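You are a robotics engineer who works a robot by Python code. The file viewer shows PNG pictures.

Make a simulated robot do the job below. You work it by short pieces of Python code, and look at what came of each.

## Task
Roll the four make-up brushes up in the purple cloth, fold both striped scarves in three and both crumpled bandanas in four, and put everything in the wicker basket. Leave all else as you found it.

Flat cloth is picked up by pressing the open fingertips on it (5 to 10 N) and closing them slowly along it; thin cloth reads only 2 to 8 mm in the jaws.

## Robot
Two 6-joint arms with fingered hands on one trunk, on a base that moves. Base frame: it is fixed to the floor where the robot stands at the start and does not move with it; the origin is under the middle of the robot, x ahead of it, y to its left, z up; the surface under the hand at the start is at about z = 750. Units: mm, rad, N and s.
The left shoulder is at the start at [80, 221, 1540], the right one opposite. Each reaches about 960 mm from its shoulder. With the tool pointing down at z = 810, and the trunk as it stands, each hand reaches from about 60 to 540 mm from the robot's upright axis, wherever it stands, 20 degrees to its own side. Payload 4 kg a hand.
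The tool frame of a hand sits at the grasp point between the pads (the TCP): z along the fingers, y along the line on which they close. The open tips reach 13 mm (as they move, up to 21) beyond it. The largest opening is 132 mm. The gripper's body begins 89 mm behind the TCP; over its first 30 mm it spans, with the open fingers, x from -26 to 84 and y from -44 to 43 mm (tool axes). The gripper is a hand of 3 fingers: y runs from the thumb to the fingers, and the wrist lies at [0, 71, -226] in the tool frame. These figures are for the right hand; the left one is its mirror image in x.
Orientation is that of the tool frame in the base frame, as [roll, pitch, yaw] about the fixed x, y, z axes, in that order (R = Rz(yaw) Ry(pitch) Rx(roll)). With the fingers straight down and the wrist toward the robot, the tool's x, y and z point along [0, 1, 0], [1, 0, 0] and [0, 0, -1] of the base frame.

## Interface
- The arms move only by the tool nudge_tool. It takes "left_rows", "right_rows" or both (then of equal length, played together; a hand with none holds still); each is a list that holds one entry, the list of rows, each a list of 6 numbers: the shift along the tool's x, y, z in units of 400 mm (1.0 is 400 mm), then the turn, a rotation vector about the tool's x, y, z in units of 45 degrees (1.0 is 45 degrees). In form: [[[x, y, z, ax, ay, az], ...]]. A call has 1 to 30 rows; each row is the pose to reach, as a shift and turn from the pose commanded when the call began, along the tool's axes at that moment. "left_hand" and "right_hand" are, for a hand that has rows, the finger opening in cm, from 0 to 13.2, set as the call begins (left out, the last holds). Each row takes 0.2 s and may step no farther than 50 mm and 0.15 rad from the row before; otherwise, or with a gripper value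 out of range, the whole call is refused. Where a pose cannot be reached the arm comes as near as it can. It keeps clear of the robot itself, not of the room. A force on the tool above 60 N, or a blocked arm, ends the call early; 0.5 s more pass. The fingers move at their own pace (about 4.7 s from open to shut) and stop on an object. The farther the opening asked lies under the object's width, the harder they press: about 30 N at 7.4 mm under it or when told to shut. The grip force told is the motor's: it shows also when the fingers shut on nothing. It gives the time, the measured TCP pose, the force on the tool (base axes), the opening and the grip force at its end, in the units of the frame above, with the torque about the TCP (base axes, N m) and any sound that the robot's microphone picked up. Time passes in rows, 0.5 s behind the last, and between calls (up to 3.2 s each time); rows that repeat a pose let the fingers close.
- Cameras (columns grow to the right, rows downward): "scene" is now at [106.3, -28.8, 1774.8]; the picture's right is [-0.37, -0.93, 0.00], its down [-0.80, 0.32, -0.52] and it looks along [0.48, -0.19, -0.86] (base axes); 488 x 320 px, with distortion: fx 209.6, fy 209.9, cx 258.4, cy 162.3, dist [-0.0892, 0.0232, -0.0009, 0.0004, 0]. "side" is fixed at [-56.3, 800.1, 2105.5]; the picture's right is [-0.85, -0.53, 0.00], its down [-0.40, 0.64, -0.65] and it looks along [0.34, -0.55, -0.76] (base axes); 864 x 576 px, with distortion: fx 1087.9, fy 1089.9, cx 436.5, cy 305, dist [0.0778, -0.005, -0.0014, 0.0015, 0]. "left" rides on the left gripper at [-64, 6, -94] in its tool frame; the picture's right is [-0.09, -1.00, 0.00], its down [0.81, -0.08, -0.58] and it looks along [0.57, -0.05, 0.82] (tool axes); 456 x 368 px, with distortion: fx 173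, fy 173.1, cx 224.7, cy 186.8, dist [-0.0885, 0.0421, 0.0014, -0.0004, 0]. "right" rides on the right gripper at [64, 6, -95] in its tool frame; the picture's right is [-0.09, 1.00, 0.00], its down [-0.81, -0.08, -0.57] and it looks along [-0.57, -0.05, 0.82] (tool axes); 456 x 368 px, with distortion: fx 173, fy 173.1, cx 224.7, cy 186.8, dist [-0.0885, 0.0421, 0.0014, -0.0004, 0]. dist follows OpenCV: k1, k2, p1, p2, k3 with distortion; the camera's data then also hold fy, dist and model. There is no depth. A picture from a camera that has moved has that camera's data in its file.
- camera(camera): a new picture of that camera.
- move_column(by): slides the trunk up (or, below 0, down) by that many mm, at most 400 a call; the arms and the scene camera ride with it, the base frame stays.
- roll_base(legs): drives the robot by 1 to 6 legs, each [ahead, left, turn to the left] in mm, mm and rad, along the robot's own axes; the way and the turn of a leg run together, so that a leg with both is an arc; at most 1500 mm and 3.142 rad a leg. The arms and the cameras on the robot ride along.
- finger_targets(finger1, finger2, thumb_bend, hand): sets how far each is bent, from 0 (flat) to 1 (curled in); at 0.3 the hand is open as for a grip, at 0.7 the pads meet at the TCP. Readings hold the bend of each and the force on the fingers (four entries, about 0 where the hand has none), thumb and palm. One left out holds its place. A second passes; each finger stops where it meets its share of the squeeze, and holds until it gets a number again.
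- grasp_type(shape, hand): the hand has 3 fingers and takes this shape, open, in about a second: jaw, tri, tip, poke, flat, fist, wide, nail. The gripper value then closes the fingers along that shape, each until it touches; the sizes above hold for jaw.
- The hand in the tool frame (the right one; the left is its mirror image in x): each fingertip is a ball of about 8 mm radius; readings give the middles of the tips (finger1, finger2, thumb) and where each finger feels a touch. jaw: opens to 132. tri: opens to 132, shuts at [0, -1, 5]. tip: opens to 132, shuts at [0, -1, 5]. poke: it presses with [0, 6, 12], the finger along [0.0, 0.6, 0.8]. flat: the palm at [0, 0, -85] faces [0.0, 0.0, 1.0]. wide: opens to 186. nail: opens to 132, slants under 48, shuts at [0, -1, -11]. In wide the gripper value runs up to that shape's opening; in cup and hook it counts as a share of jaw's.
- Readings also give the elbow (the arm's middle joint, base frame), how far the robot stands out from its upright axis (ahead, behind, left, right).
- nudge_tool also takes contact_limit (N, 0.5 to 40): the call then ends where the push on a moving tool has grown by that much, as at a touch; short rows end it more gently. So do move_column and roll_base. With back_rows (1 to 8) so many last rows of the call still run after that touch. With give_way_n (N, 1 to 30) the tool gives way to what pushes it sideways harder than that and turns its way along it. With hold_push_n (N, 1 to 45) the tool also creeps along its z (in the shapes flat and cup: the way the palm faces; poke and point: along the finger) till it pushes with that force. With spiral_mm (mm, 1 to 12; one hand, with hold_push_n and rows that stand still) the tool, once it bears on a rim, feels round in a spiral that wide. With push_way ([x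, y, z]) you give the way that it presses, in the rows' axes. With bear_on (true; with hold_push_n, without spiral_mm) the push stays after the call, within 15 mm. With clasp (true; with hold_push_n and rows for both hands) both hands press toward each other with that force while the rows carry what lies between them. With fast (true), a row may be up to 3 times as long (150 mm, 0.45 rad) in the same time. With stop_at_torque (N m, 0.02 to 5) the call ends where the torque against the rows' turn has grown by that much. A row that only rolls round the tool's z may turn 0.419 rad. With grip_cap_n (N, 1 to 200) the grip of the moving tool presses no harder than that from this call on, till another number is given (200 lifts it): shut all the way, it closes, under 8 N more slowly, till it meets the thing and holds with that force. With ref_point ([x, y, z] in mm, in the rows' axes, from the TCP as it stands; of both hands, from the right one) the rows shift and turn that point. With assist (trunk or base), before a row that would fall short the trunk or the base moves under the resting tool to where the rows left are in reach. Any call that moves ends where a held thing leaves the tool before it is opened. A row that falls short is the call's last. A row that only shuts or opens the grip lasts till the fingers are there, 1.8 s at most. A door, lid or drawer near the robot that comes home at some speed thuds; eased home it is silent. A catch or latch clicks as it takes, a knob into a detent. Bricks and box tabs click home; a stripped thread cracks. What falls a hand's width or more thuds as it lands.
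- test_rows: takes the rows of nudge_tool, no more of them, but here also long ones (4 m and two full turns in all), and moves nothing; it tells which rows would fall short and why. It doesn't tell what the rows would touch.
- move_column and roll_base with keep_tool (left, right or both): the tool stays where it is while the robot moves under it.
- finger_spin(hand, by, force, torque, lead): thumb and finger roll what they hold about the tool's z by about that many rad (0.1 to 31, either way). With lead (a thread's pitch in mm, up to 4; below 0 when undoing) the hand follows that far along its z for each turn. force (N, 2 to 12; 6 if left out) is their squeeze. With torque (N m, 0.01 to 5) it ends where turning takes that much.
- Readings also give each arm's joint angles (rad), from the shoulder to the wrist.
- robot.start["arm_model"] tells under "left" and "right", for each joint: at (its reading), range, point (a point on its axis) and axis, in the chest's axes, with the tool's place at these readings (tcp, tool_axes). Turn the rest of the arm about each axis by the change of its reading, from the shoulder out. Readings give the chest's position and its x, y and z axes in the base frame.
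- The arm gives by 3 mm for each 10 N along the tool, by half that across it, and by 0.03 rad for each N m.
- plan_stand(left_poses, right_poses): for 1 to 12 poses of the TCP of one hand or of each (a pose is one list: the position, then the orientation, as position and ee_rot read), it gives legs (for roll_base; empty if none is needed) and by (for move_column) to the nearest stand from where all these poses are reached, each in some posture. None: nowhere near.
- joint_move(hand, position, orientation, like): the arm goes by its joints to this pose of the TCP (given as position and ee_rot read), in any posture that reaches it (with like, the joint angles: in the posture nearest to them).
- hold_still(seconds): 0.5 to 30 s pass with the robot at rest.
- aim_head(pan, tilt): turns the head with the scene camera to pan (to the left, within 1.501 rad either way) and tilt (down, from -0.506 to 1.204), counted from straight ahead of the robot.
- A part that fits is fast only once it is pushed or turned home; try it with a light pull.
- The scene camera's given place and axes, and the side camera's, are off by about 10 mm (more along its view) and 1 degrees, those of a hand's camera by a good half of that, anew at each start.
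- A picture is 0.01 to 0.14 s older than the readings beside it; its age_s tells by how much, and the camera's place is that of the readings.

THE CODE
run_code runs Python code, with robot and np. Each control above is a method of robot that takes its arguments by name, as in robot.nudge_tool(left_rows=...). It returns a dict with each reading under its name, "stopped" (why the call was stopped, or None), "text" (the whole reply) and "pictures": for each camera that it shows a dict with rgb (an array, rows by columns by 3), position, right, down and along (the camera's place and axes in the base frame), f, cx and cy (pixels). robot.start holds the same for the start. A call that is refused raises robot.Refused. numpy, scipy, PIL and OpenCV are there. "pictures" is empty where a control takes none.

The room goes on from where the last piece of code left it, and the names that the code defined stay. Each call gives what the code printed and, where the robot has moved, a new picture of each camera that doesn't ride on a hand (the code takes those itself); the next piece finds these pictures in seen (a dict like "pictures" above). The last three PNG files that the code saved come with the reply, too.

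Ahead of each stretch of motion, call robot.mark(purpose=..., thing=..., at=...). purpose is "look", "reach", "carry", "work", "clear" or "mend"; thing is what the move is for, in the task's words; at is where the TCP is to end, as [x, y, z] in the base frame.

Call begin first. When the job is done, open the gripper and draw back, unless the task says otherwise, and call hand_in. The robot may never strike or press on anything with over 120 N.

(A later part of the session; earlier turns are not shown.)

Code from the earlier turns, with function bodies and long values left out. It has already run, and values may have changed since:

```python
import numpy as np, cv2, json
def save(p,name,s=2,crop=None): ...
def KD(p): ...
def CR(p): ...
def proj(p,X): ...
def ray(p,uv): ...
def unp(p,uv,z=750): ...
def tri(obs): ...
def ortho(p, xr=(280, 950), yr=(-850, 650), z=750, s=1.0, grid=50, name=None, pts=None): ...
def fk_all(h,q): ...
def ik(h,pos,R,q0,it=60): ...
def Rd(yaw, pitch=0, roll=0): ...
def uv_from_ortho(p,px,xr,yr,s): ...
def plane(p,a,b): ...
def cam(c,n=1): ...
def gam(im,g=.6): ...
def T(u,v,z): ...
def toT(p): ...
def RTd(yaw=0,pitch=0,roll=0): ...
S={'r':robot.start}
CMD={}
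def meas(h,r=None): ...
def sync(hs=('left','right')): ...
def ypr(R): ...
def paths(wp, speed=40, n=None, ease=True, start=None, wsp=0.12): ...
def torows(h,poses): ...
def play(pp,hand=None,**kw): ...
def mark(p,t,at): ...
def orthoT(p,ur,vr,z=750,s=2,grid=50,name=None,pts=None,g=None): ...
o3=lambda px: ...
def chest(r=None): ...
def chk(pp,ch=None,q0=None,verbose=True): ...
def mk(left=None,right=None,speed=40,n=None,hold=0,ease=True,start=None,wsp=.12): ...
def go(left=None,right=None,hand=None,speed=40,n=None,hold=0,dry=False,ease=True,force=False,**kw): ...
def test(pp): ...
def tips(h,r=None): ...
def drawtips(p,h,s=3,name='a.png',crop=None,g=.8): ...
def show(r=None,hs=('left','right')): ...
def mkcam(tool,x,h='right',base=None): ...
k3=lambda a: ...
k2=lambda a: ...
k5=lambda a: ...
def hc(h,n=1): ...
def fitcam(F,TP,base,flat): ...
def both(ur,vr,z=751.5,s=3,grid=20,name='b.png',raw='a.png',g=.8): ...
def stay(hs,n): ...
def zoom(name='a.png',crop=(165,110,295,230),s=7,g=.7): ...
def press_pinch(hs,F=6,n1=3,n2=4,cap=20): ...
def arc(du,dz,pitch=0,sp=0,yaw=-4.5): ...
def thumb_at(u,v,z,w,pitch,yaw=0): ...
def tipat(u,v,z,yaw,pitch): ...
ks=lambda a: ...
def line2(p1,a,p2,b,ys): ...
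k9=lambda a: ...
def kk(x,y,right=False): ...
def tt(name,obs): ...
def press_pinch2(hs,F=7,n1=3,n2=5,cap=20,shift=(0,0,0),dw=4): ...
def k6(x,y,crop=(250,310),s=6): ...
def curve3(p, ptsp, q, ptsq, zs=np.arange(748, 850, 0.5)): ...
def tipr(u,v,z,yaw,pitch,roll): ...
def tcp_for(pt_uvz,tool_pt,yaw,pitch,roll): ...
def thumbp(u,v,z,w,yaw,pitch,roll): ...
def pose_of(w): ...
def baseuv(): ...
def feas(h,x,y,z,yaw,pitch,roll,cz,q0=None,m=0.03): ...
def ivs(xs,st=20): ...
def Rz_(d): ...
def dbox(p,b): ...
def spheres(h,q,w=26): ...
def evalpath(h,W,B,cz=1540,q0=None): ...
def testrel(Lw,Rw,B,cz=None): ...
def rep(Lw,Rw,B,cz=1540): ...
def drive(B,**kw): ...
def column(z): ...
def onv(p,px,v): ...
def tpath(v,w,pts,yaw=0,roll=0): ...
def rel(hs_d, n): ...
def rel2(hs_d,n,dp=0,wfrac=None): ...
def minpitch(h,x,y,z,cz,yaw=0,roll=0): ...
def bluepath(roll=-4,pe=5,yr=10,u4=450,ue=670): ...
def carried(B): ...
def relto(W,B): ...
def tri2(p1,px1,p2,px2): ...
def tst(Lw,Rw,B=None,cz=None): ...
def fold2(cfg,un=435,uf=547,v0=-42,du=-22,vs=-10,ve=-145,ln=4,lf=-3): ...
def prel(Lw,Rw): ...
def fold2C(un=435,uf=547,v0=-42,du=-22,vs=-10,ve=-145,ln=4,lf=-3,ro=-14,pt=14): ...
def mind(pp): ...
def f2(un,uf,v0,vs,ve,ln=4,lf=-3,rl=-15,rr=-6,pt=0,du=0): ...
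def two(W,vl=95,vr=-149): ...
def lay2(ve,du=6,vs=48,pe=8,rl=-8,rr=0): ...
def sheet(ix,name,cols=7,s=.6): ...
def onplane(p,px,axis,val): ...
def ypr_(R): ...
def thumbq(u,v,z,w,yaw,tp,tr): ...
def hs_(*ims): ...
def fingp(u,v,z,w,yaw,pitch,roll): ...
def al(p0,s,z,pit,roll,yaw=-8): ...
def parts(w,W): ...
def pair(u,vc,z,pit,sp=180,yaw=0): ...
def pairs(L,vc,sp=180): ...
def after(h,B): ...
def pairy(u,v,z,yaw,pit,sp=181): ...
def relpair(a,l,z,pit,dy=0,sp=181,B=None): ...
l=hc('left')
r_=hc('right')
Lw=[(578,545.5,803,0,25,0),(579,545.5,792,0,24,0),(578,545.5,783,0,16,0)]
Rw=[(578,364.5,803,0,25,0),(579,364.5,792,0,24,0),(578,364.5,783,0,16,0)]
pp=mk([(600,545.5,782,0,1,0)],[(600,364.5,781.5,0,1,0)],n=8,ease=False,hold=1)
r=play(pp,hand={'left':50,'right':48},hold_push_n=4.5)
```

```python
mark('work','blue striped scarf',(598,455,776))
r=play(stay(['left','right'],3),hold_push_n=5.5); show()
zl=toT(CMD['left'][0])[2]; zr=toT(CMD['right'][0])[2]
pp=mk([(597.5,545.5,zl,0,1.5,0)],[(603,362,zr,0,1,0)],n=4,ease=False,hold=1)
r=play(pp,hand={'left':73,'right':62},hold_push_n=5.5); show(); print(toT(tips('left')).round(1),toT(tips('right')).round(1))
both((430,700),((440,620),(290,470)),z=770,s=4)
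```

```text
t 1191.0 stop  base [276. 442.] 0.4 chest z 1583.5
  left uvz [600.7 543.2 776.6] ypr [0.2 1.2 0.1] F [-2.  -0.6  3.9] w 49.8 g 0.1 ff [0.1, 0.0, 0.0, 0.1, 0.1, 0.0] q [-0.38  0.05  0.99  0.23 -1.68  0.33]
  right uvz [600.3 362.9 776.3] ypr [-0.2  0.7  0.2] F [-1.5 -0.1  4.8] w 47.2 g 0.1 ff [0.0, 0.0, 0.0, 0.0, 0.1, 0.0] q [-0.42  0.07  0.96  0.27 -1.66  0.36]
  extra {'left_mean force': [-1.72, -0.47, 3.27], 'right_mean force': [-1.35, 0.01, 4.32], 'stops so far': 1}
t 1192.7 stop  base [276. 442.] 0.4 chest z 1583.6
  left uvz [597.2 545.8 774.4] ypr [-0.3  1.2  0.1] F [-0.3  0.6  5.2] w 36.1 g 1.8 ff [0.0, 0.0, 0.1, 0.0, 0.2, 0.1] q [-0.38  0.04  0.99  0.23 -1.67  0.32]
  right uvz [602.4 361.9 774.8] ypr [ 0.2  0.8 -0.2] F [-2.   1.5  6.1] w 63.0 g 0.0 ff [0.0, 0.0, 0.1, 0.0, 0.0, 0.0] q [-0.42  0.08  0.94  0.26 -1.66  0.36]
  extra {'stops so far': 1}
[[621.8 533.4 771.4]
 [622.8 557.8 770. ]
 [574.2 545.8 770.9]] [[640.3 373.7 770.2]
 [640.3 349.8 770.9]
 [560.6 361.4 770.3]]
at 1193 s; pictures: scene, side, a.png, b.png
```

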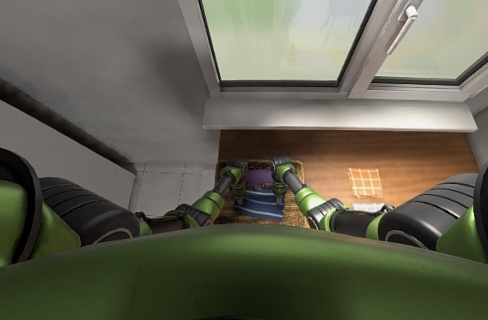

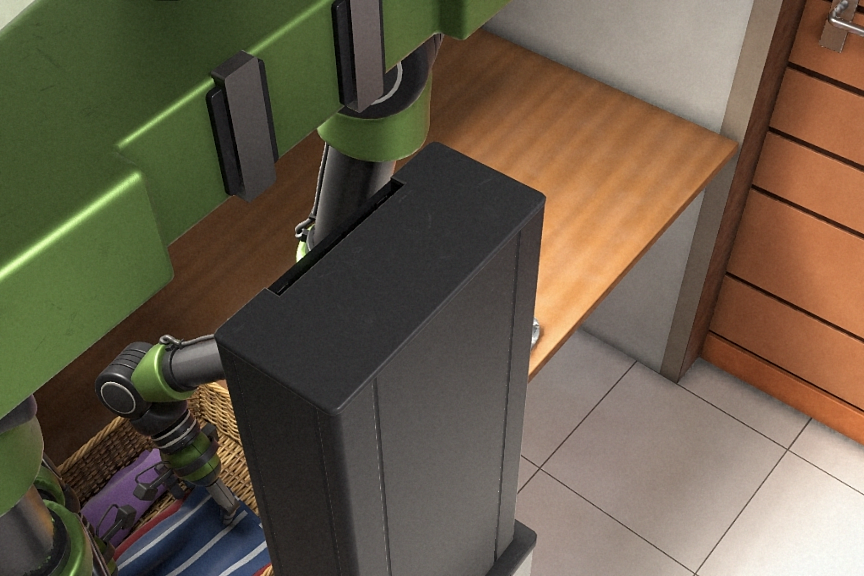

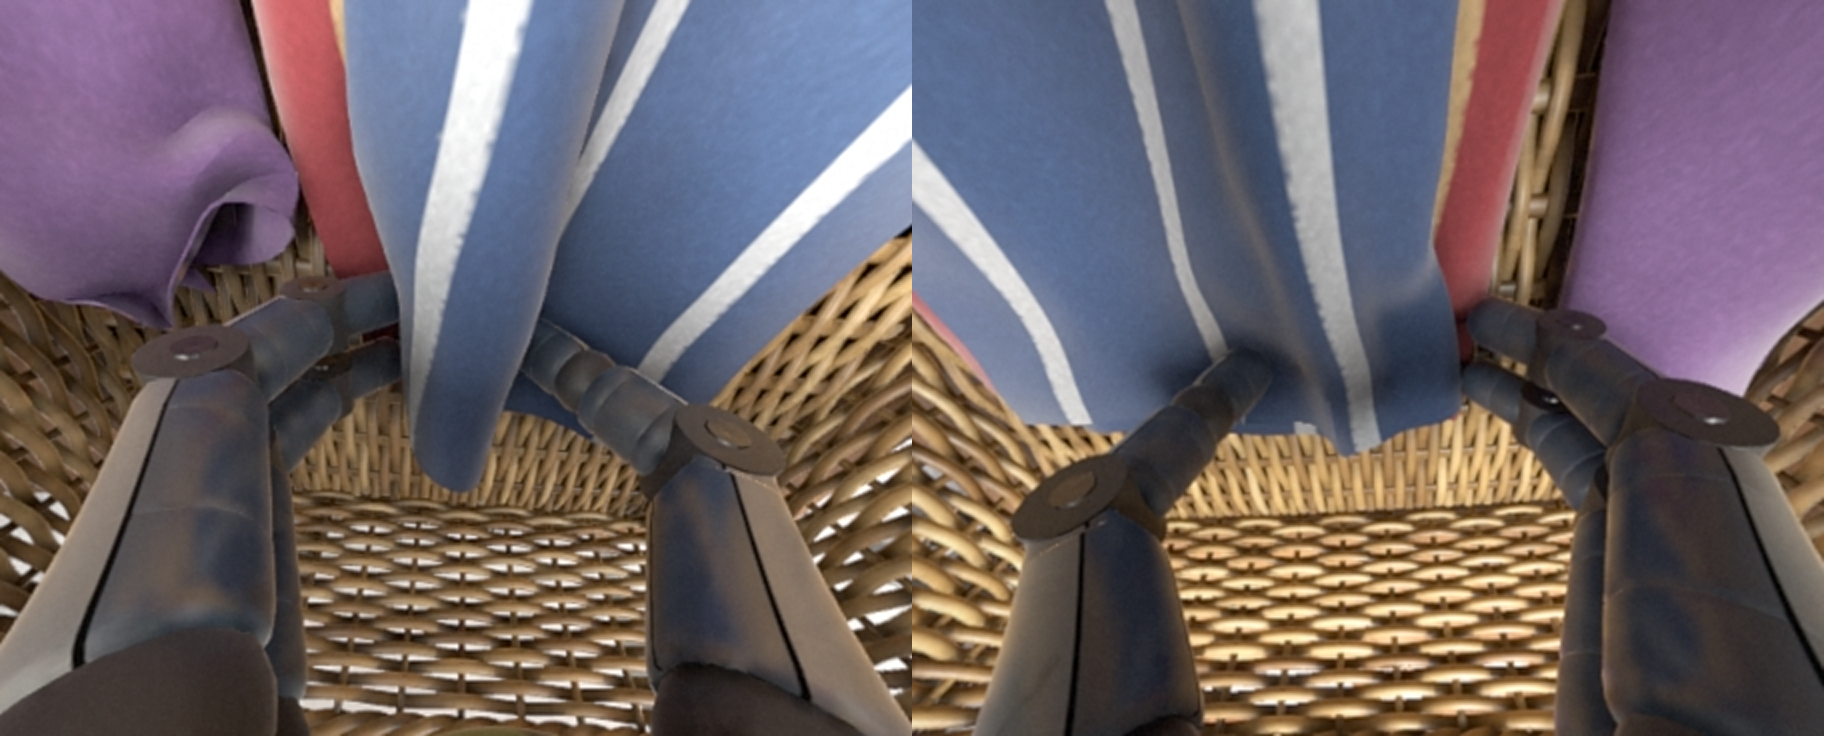

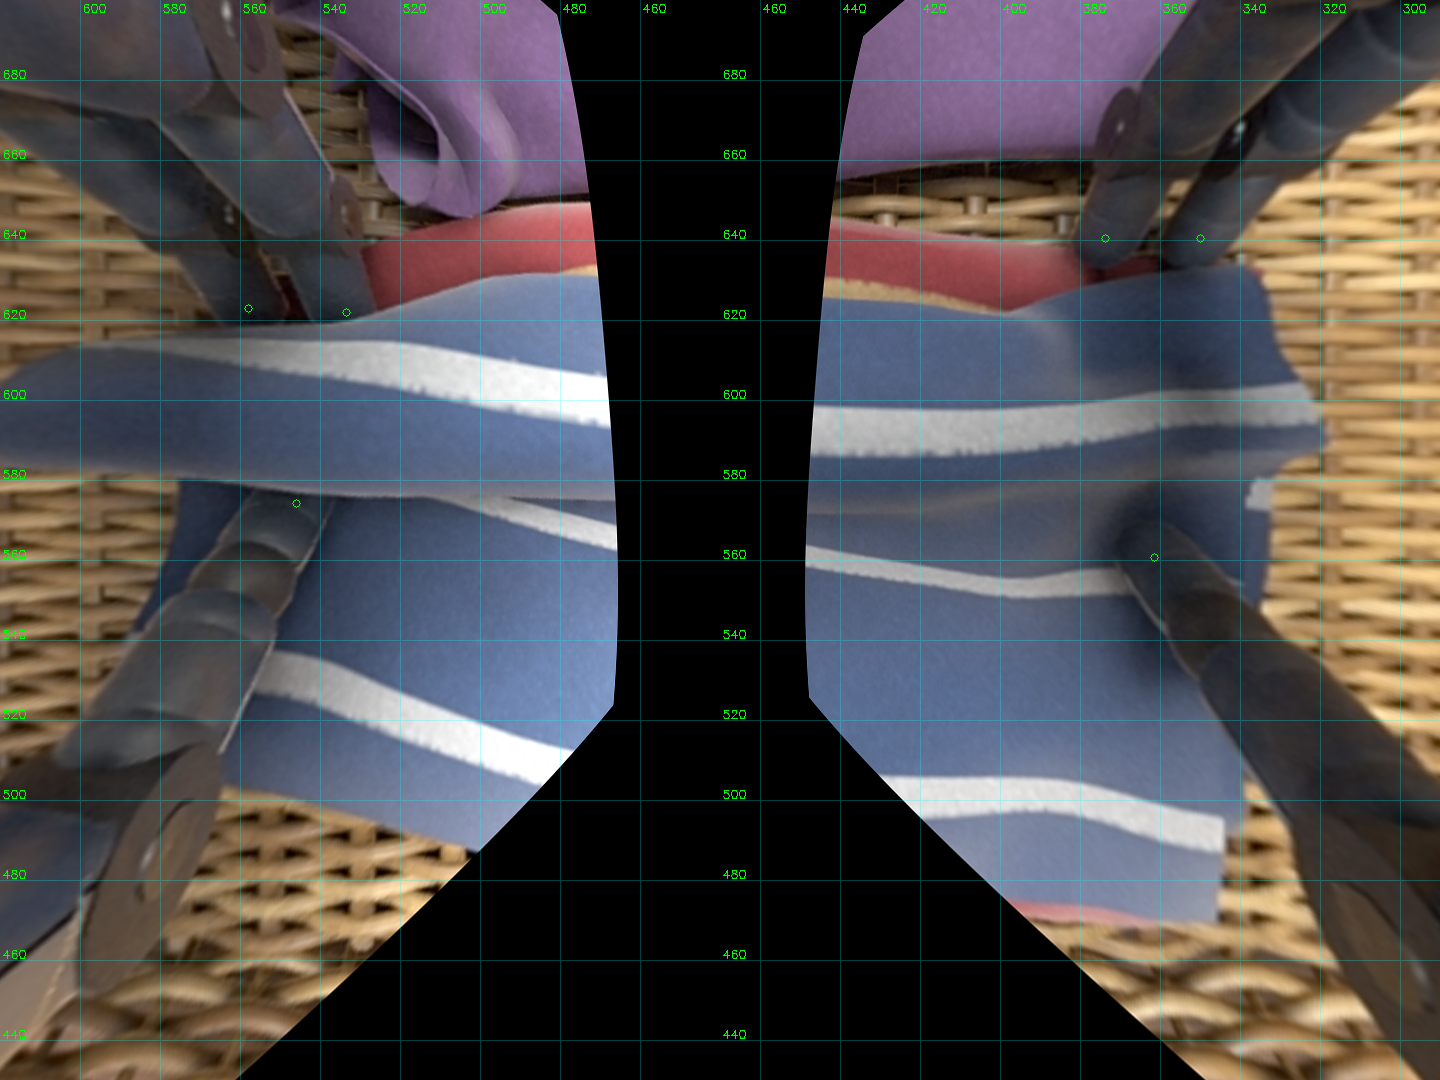

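```python
print(S['r']['text'])
p=cam('side',4); save(p,'c.png',5,(60,440,280,576))
```

```text
t: 1192.7
left_position: [647.1, 485.6, 774.4]
left_ee_rot: [3.121, -0.002, 1.468]
left_contact_force: [-0.2, 0.6, 5.2]
left_torque: [0.06, 0.09, -0.04]
left_grip_width: 36.1
left_grasp_force: 1.8
left_shape: jaw
left_bend: [0.6, 0.6, 0.6]
left_finger forces: [0.0, 0.0, 0.1, 0.0, 0.2, 0.1]
left_fingertips: [[-12.3, 24.6, 3.5], [12.1, 25.4, 4.9], [-0.2, -23.1, 3.0]]
left_joint angles: [-0.38, 0.04, 0.0, 0.99, 0.227, -1.67, 0.318]
left_elbow: [468.0, 603.0, 1211.0]
right_position: [634.5, 302.1, 774.8]
right_ee_rot: [3.128, 0.003, 1.478]
right_contact_force: [-1.8, 1.7, 6.1]
right_torque: [-0.03, 0.09, -0.04]
right_grip_width: 63.0
right_grasp_force: 0.0
right_shape: jaw
right_bend: [0.52, 0.51, 0.49]
right_finger forces: [0.0, 0.0, 0.1, 0.0, 0.0, 0.0]
right_fingertips: [[11.6, 37.9, 5.1], [-12.3, 37.8, 4.5], [-0.4, -41.8, 3.9]]
right_joint angles: [-0.421, 0.079, 0.0, 0.942, 0.26, -1.658, 0.36]
right_elbow: [444.0, 209.0, 1213.1]
left joints allow a turn about the tool's z of: [3.316, -2.443]
right joints allow a turn about the tool's z of: [2.269, -3.316]
trunk travel left (down, up): [-836.0, 4.0]
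robot x, y, heading: [317.8, 413.6, -0.089]
stands out: [450.0, 290.0, 310.0, 320.0]
chest position: [322.4, 414.7, 1583.6]
chest axes: [[0.9958, -0.092, -0.0008], [0.092, 0.9958, -0.0002], [0.0009, 0.0001, 1.0]]
head pan, tilt: [0.0, 1.199]
stops so far: 1
at 1193 s; pictures: c.png
```

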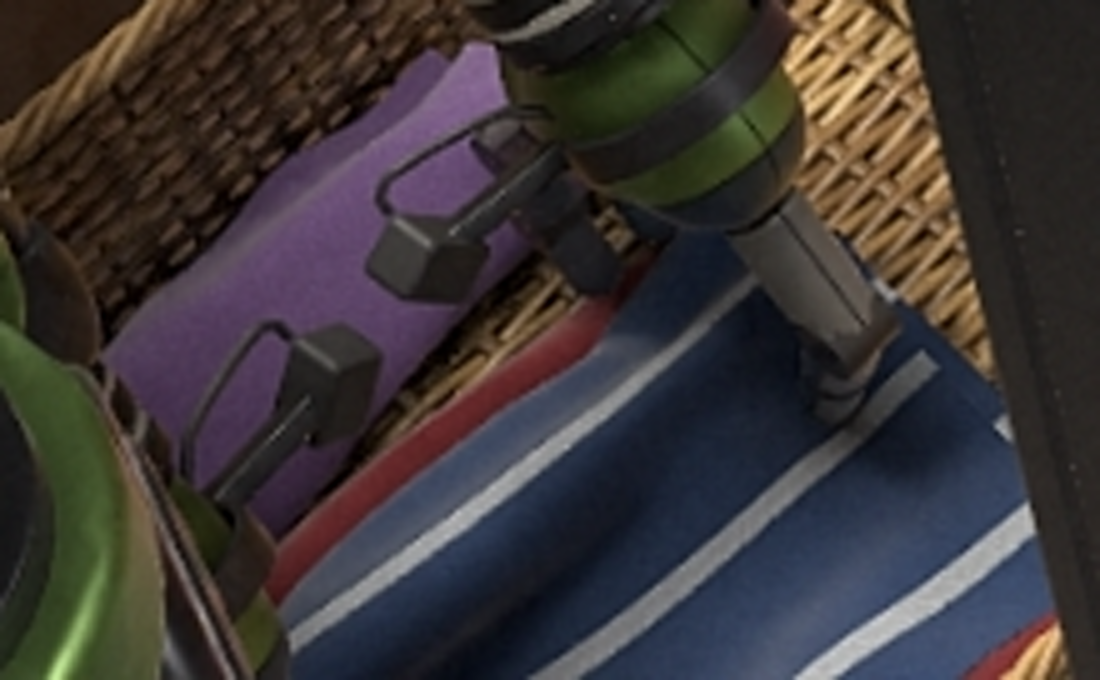

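```python
mark('mend','blue striped scarf',(600,546,775))
z=toT(CMD['left'][0])[2]
pp=mk([(599.5,547,z+0.3,0,1.2,0)],None,n=6,ease=False,hold=1)
r=play(pp,hand={'left':74}); show(hs=['left']); print(toT(tips('left')).round(1))
both((430,700),((440,620),(290,470)),z=770,s=4)
```

```text
t 1194.9 stop  base [276. 442.] 0.4 chest z 1583.5
  left uvz [599.2 547.4 774.7] ypr [0.2 0.6 0.1] F [-2.2 -0.7  5.2] w 75.0 g 0.0 ff [0.1, 0.0, 0.1, 0.0, 0.0, 0.1] q [-0.37  0.05  0.97  0.23 -1.68  0.31]
  extra {'stops so far': 1}
[[642.8 535.3 769.3]
 [643.6 560.  770.1]
 [551.5 547.  769.8]]
at 1195 s; pictures: scene, side, a.png, b.png
```

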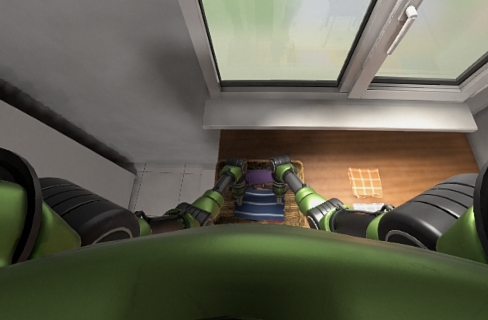

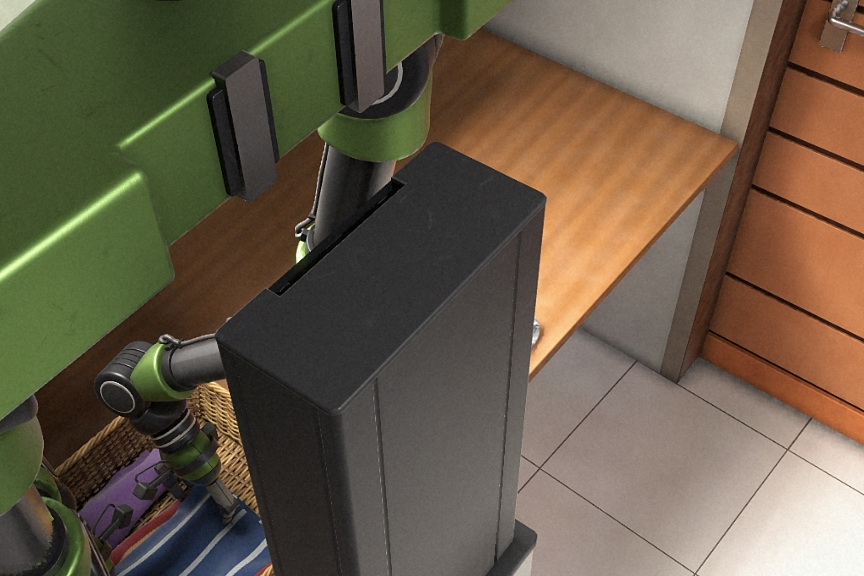

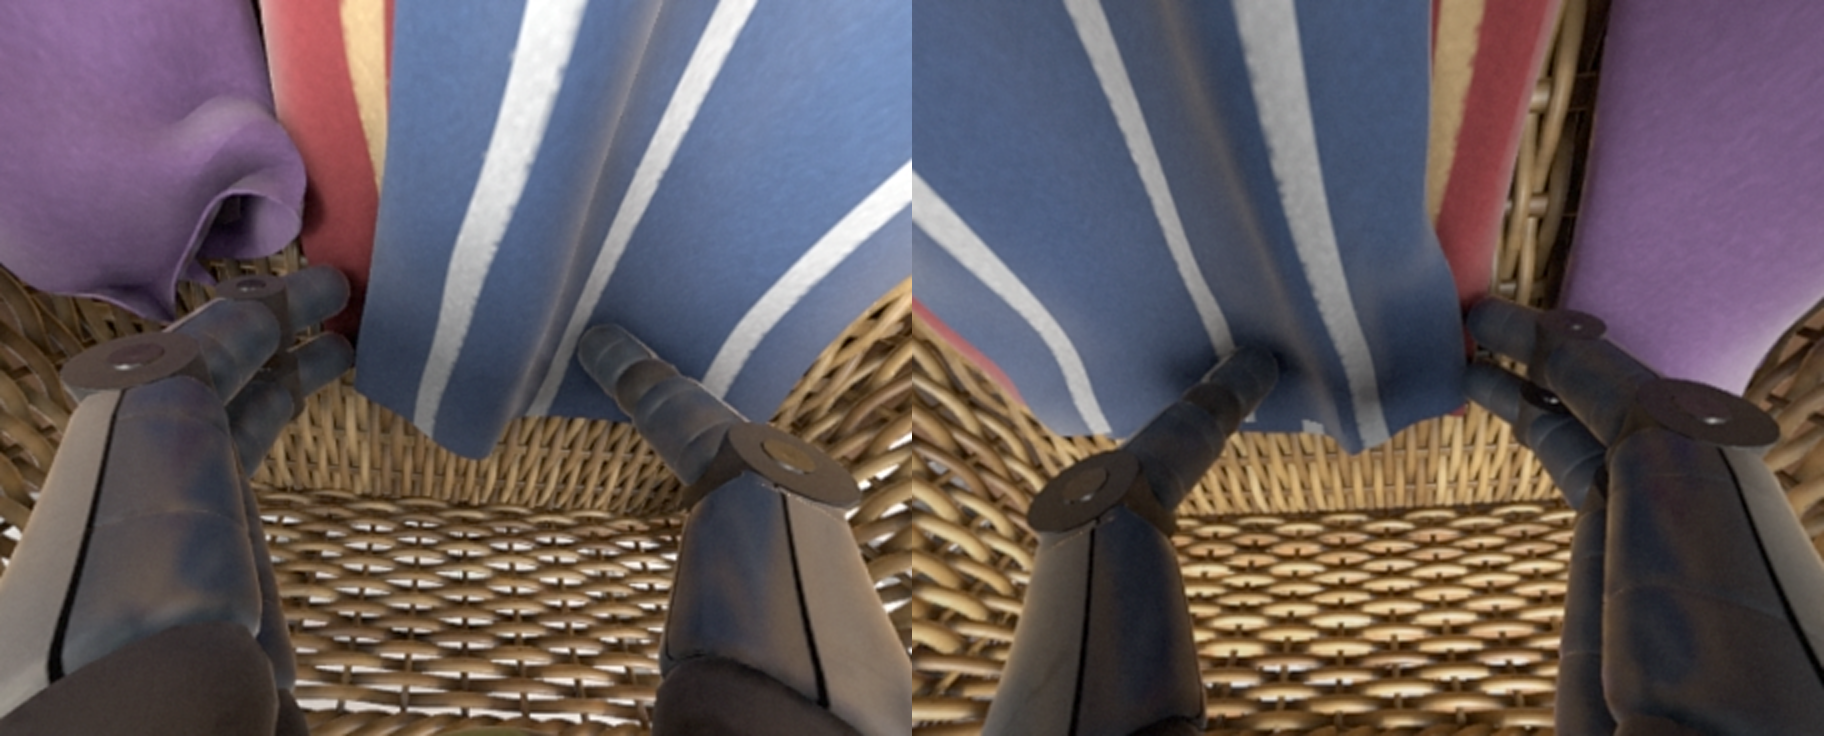

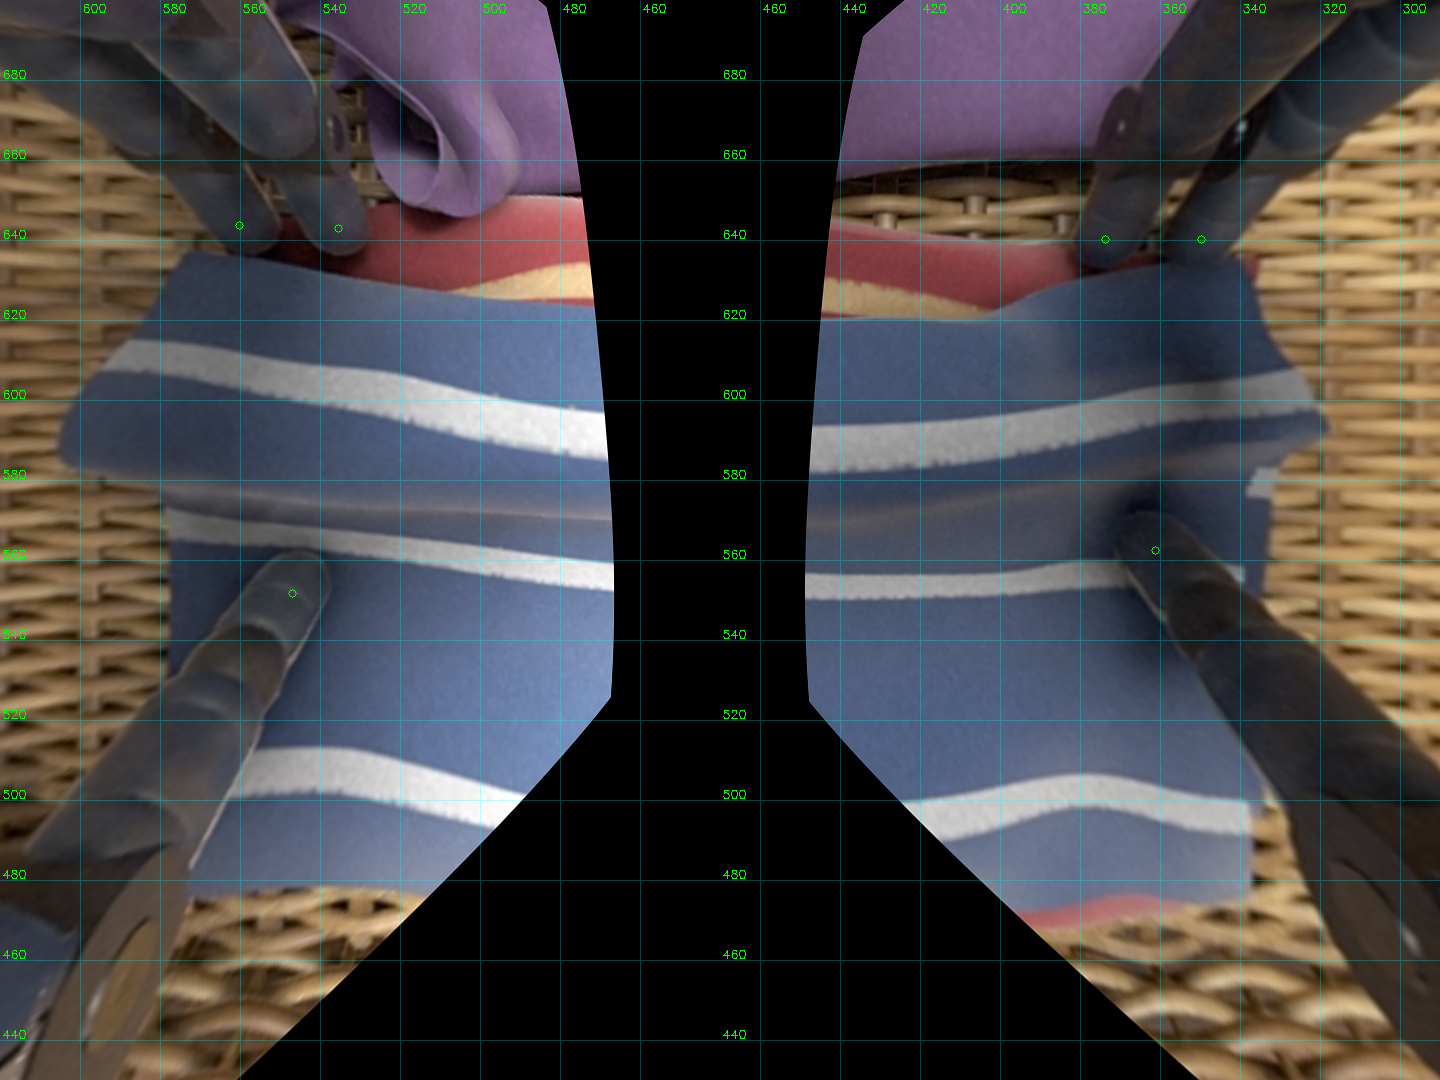

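```python
mark('mend','blue striped scarf',(585,455,776))
Lw=[(599,547,786,0,1,0),(586,545.5,798,0,1,0),(581,545,797,0,1,0),(584,545,783,0,1,0)]
Rw=[(602,362,786,0,1,0),(588,363.5,795,0,1,0),(583,364,794,0,1,0),(586,364,783,0,1,0)]
pp=mk(Lw,Rw,n=8,ease=False)
r=test(pp); print(mind(pp))
play({h:pp[h][:2] for h in pp}); 
play({h:pp[h][2:] for h in pp},hand={'left':50,'right':50}); show()
pp=mk([(585,545,775.5,0,1,0)],[(587,364,775.5,0,1,0)],n=2); play(pp); show(); print(toT(tips('left')).round(1),toT(tips('right')).round(1))
both((430,700),((440,620),(290,470)),z=770,s=4)
```

```text
test 8 rows: ['every row is in reach']
[17 17 16 15 14 13 13 13]
t 1198.2 stop  base [276. 442.] 0.4 chest z 1583.5
  left uvz [583.8 545.2 781.6] ypr [0.1 1.2 0.1] F [-1.4 -0.3  0.9] w 49.8 g 0.2 ff [0.0, 0.1, 0.0, 0.1, 0.1, 0.1] q [-0.4  -0.01  1.08  0.24 -1.7   0.35]
  right uvz [586.7 363.  781.9] ypr [-0.2  1.3  0.2] F [-1.2 -0.2 -0.2] w 49.4 g 0.0 ff [0.1, 0.1, 0.1, 0.1, 0.0, 0.0] q [-0.44  0.01  1.05  0.28 -1.68  0.39]
  extra {'stops so far': 1}
t 1199.0 stop  base [276. 442.] 0.4 chest z 1583.7
  left uvz [586.  544.7 776.2] ypr [0.1 1.3 0. ] F [-1.3  0.4  7. ] w 49.6 g 0.0 ff [0.0, 0.0, 0.0, 0.1, 0.1, 0.1] q [-0.39  0.    1.04  0.24 -1.68  0.34]
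  right uvz [587.1 364.  775.7] ypr [-0.2  1.2  0.2] F [-1.2 -0.6  4.4] w 50.0 g 0.1 ff [0.0, 0.0, 0.0, 0.0, 0.0, 0.0] q [-0.44  0.03  1.01  0.28 -1.66  0.38]
  extra {'stops so far': 1}
[[619.9 533.  772.2]
 [618.5 557.  772.5]
 [552.4 544.6 771.7]] [[620.9 375.7 771.2]
 [620.3 352.  771. ]
 [553.1 364.6 771.8]]
at 1199 s; pictures: scene, side, a.png, b.png
```

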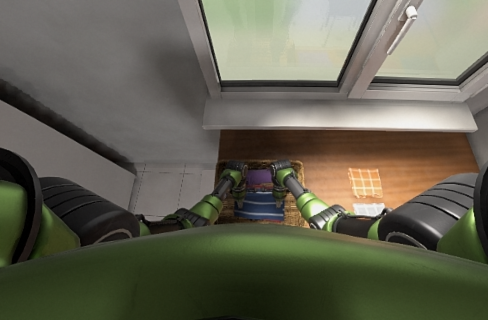

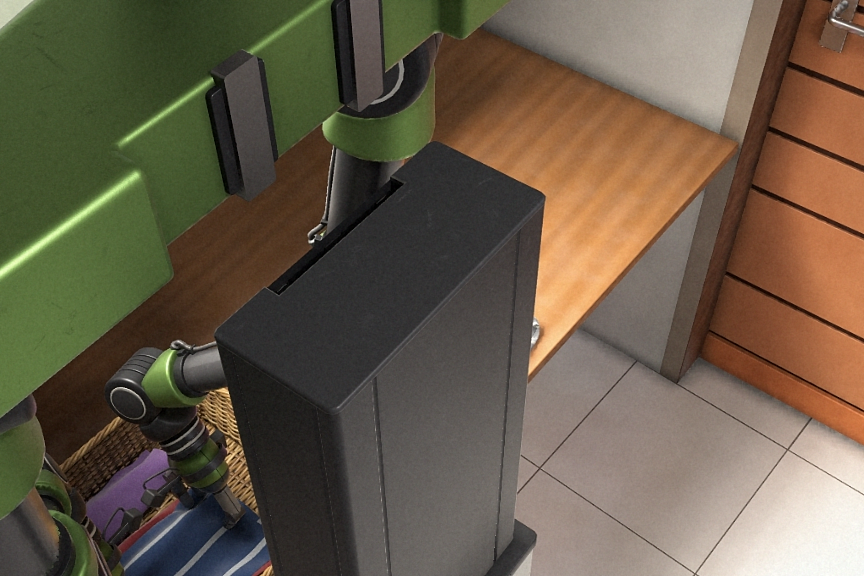

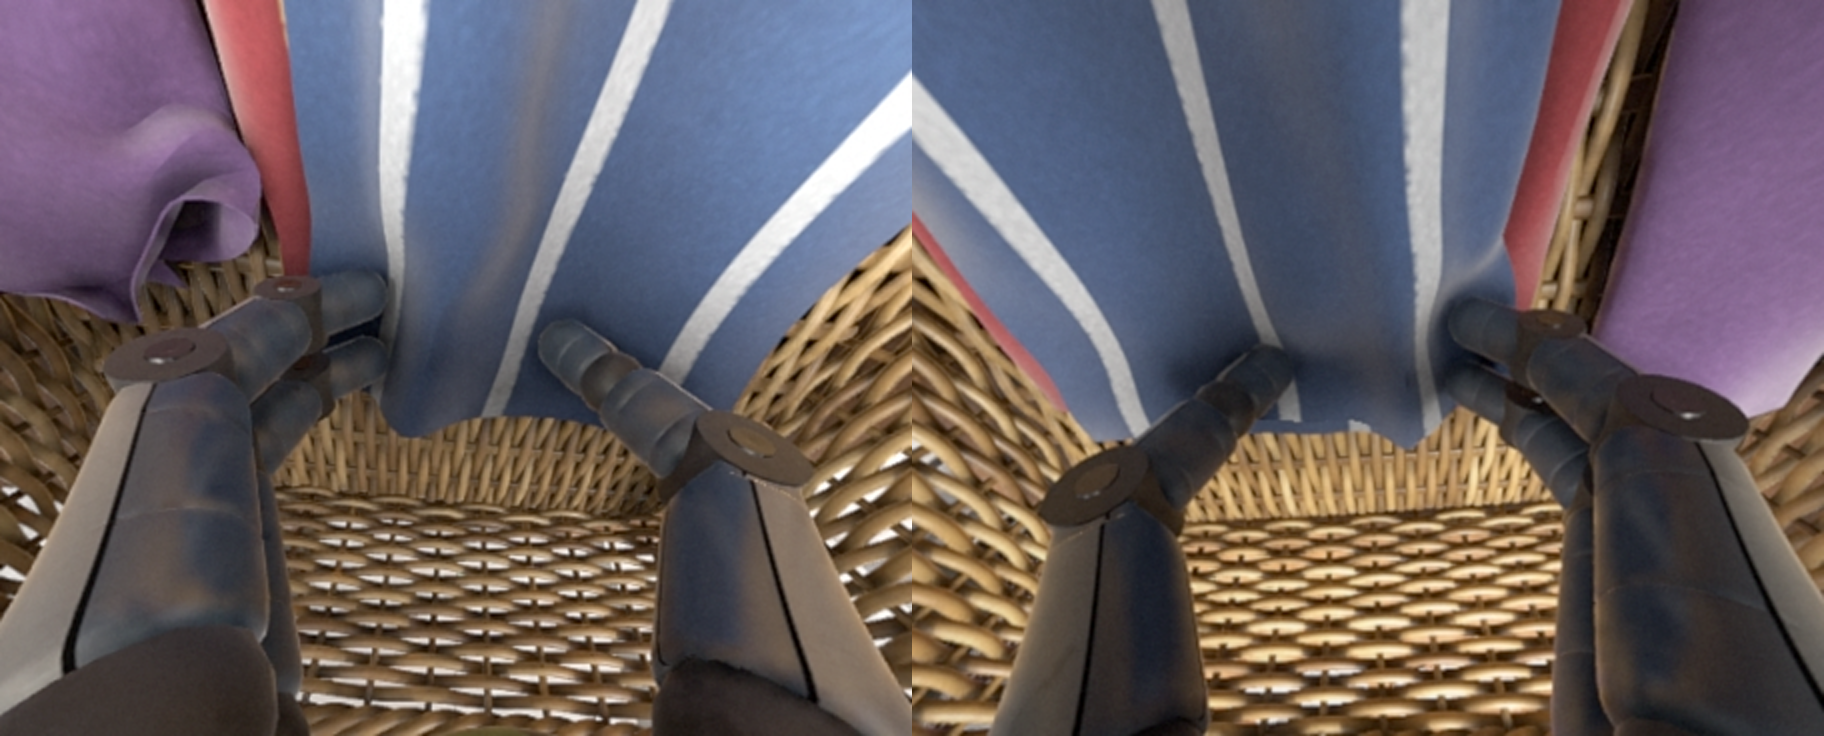

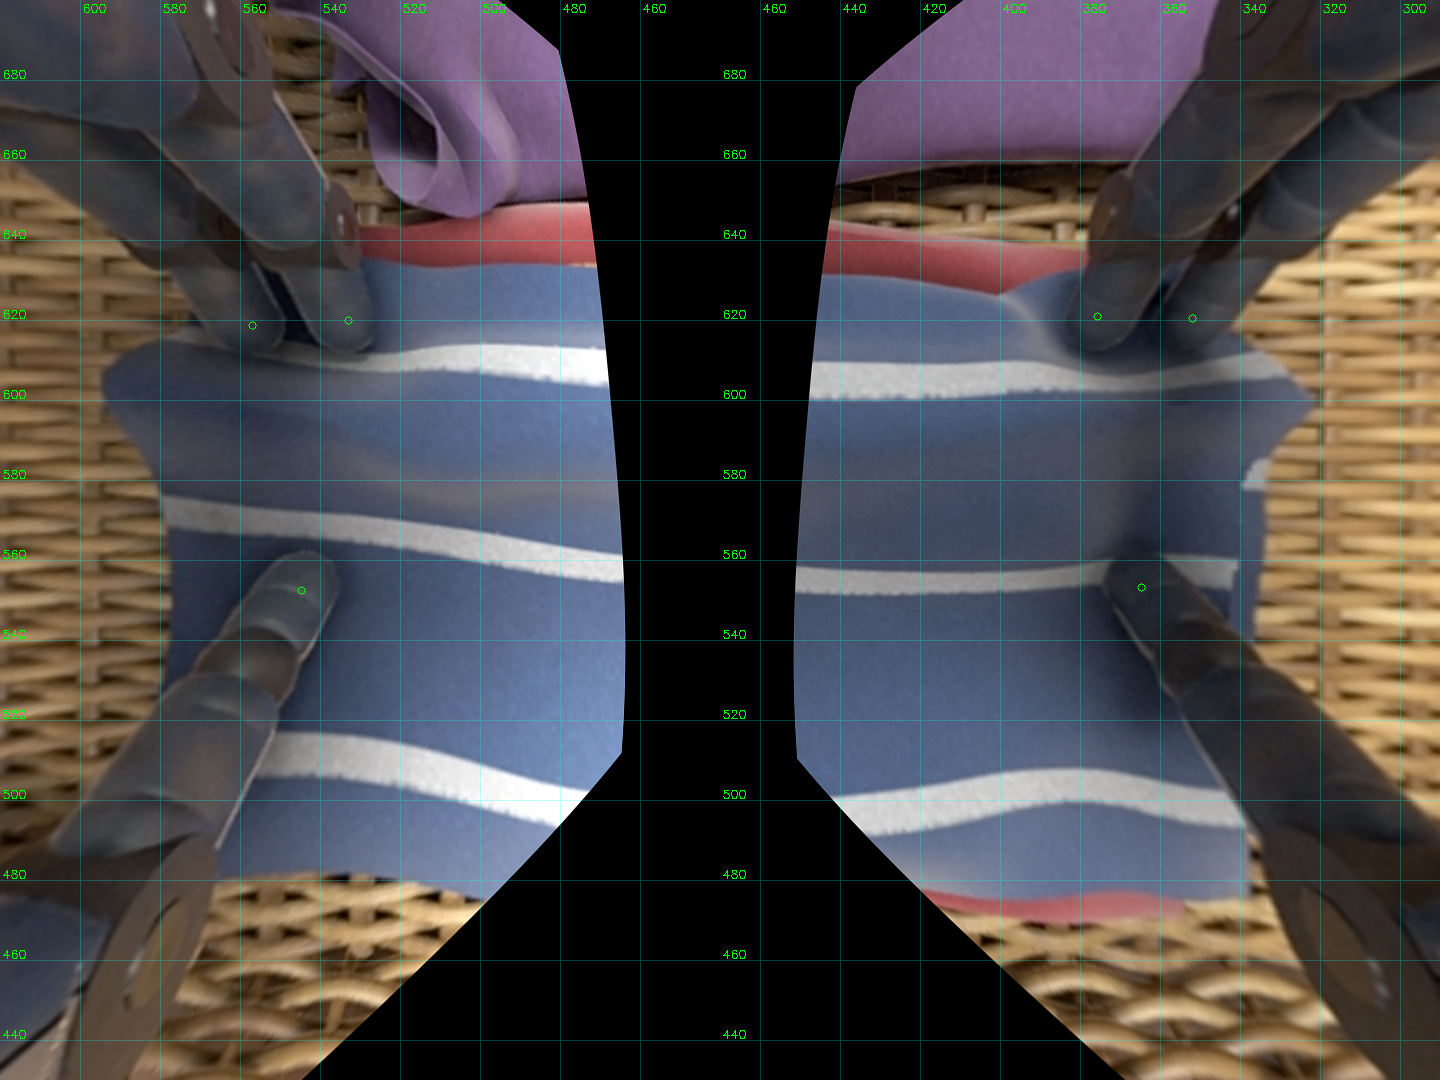

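```python
pp=mk([(592.5,546,775.2,0,1.5,0)],[(594,364,774.6,0,1.5,0)],n=4,ease=False,hold=1)
r=play(pp,hand={'left':70,'right':67}); show(); print(toT(tips('left')).round(1),toT(tips('right')).round(1))
both((430,700),((440,620),(290,470)),z=770,s=4)
```

```text
t 1200.6 stop  base [276. 442.] 0.4 chest z 1583.5
  left uvz [592.7 546.3 774.1] ypr [0.1 1.4 0.1] F [-1.   0.1  1.9] w 35.5 g 2.7 ff [0.1, 0.0, 0.1, 0.0, 0.1, 0.0] q [-0.38  0.02  1.01  0.23 -1.67  0.33]
  right uvz [594.  364.1 774.8] ypr [-0.2  1.4 -0.1] F [-2.8  0.4  4.4] w 52.5 g 2.8 ff [0.0, 0.0, 0.0, 0.0, 0.1, 0.0] q [-0.44  0.04  0.99  0.27 -1.65  0.38]
  extra {'stops so far': 1}
[[618.  534.6 770.2]
 [617.3 558.6 770.9]
 [571.4 546.  771.6]] [[626.3 375.9 771.1]
 [626.2 352.4 772. ]
 [558.6 364.8 771.5]]
at 1201 s; pictures: scene, side, a.png, b.png
```

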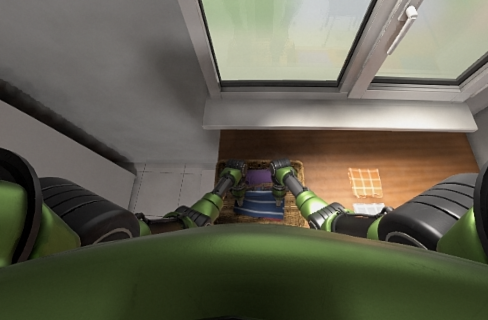

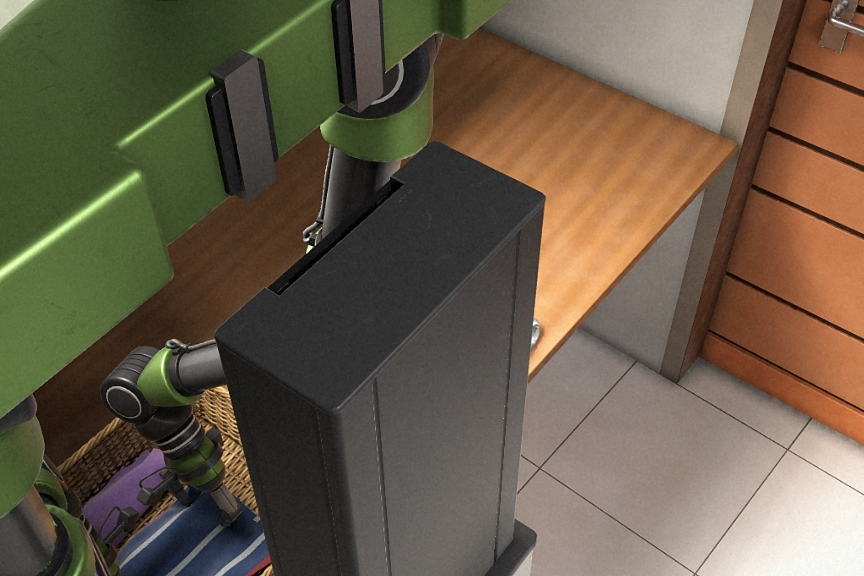

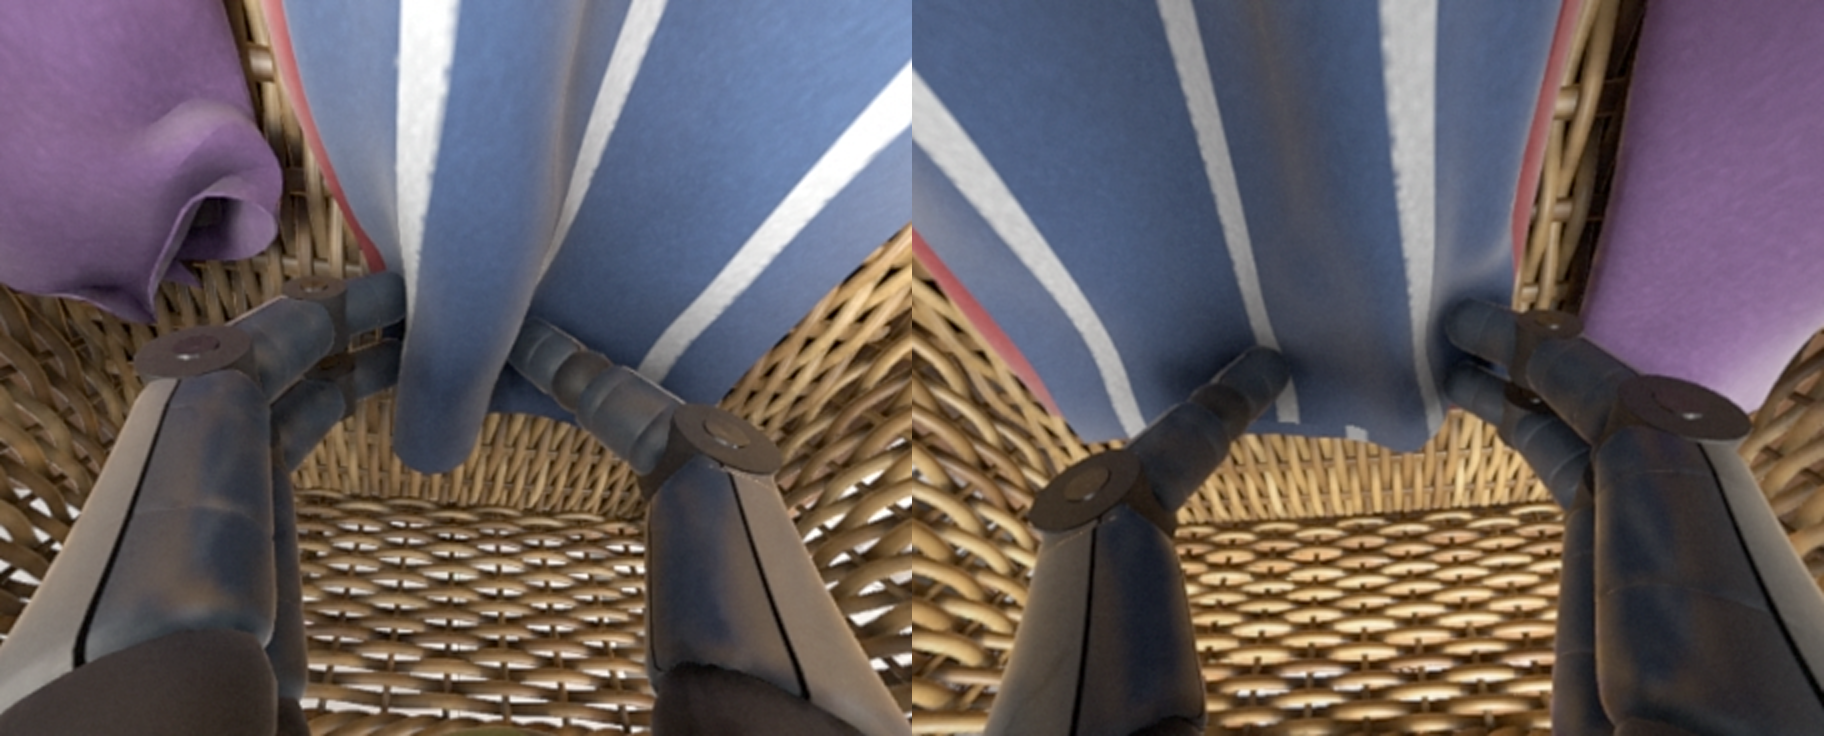

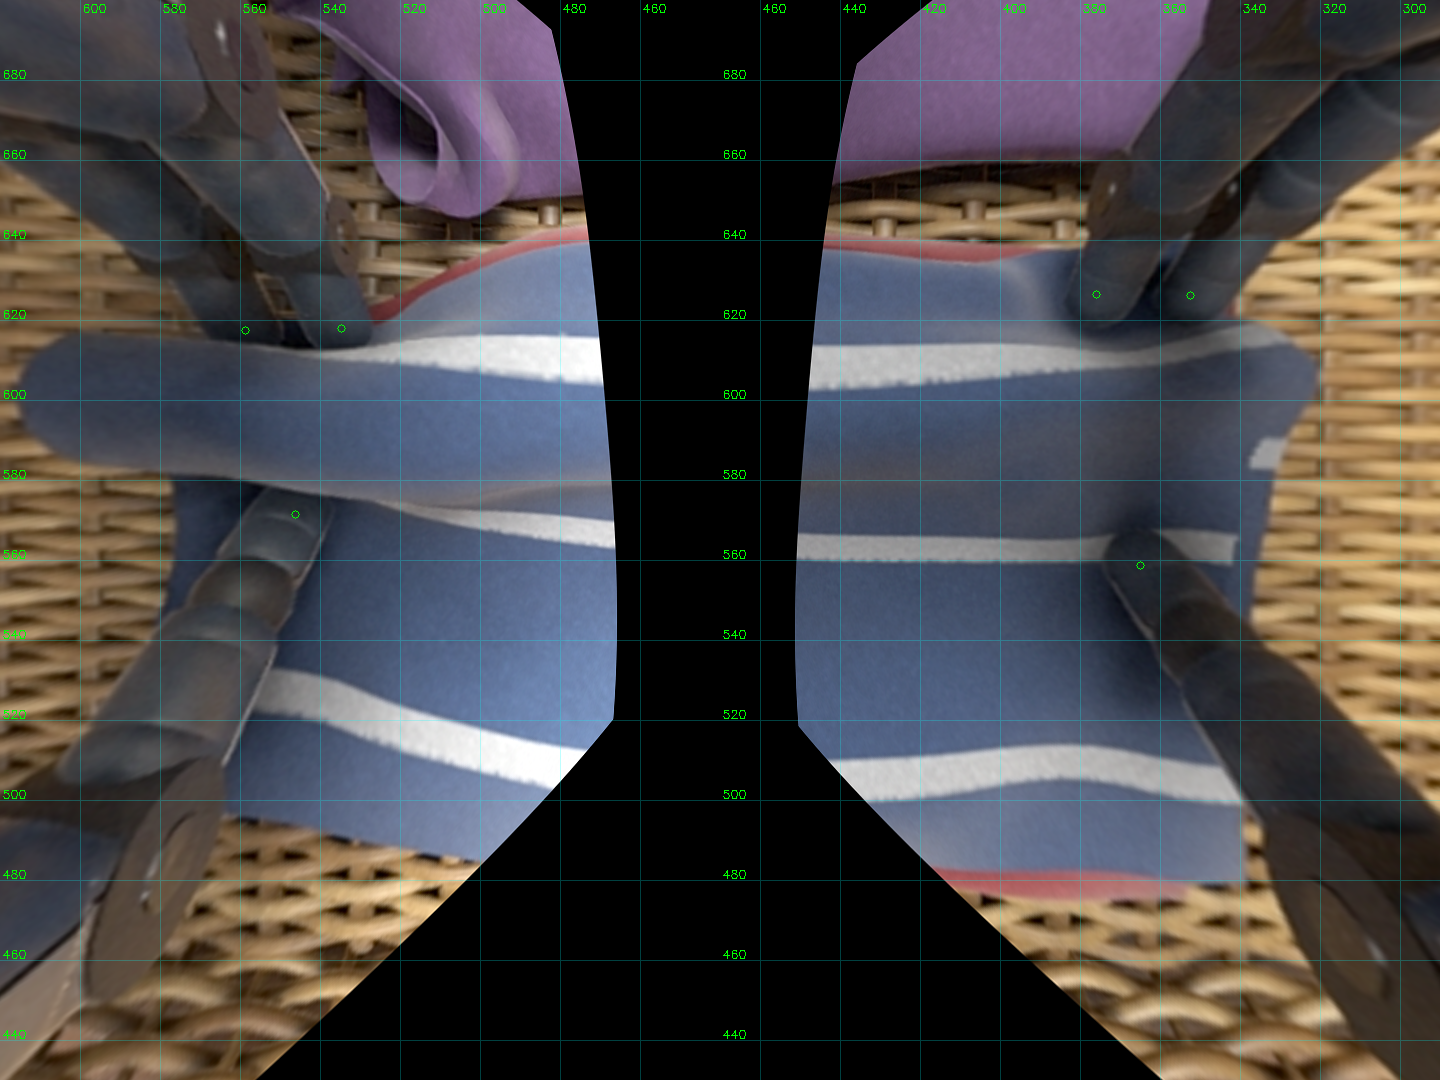

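```python
def lin(a,b,n): 
    a=np.array(a,float);b=np.array(b,float); return [tuple(a+(b-a)*(i+1)/n) for i in range(n)]
def rows(Lw=None,Rw=None):
    return {h:[(T(*w[:3]),RTd(*w[3:])) for w in ws] for h,ws in (('left',Lw),('right',Rw)) if ws}
Lw=lin((592.5,546,774.2,0,1.5,0),(588,546,774.4,0,1.8,0),7)+[(588,546,782,0,1,0),(588,546,794,0,0,0),(588,546,803,0,-1,0)]
Rw=lin((594,364,774.6,0,1.5,0),(595,364,774.6,0,1.5,0),3)+[(595,364,781,0,1,0),(594,364,790,0,0,0)]+lin((594,364,790,0,0,0),(592,364,803,0,-1,0),5)
pp=rows(Lw,Rw)
r=play(pp,hand={'left':86,'right':82}); show(); print(toT(tips('left')).round(1),toT(tips('right')).round(1))
both((430,700),((440,620),(290,470)),z=770,s=4)
```

```text
t 1205.1 stop  base [276. 442.] 0.4 chest z 1583.5
  left uvz [588.3 546.1 802. ] ypr [ 0.2 -0.7 -0. ] F [-0.4 -0.3 -0.6] w 86.1 g 0.0 ff [0.1, 0.0, 0.0, 0.0, 0.0, 0.0] q [-0.38 -0.02  1.15  0.25 -1.8   0.35]
  right uvz [591.9 364.  801.6] ypr [-0.2 -0.6  0. ] F [-0.8 -0.3 -0.6] w 82.3 g 0.0 ff [0.0, 0.0, 0.0, 0.1, 0.0, 0.0] q [-0.43  0.01  1.11  0.29 -1.78  0.4 ]
  extra {'stops so far': 1}
[[639.  534.1 796.7]
 [640.  558.8 796.4]
 [536.4 546.1 798.1]] [[641.9 376.3 796.3]
 [641.  351.7 796.3]
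 [542.  364.4 798.3]]
at 1205 s; pictures: scene, side, a.png, b.png
```

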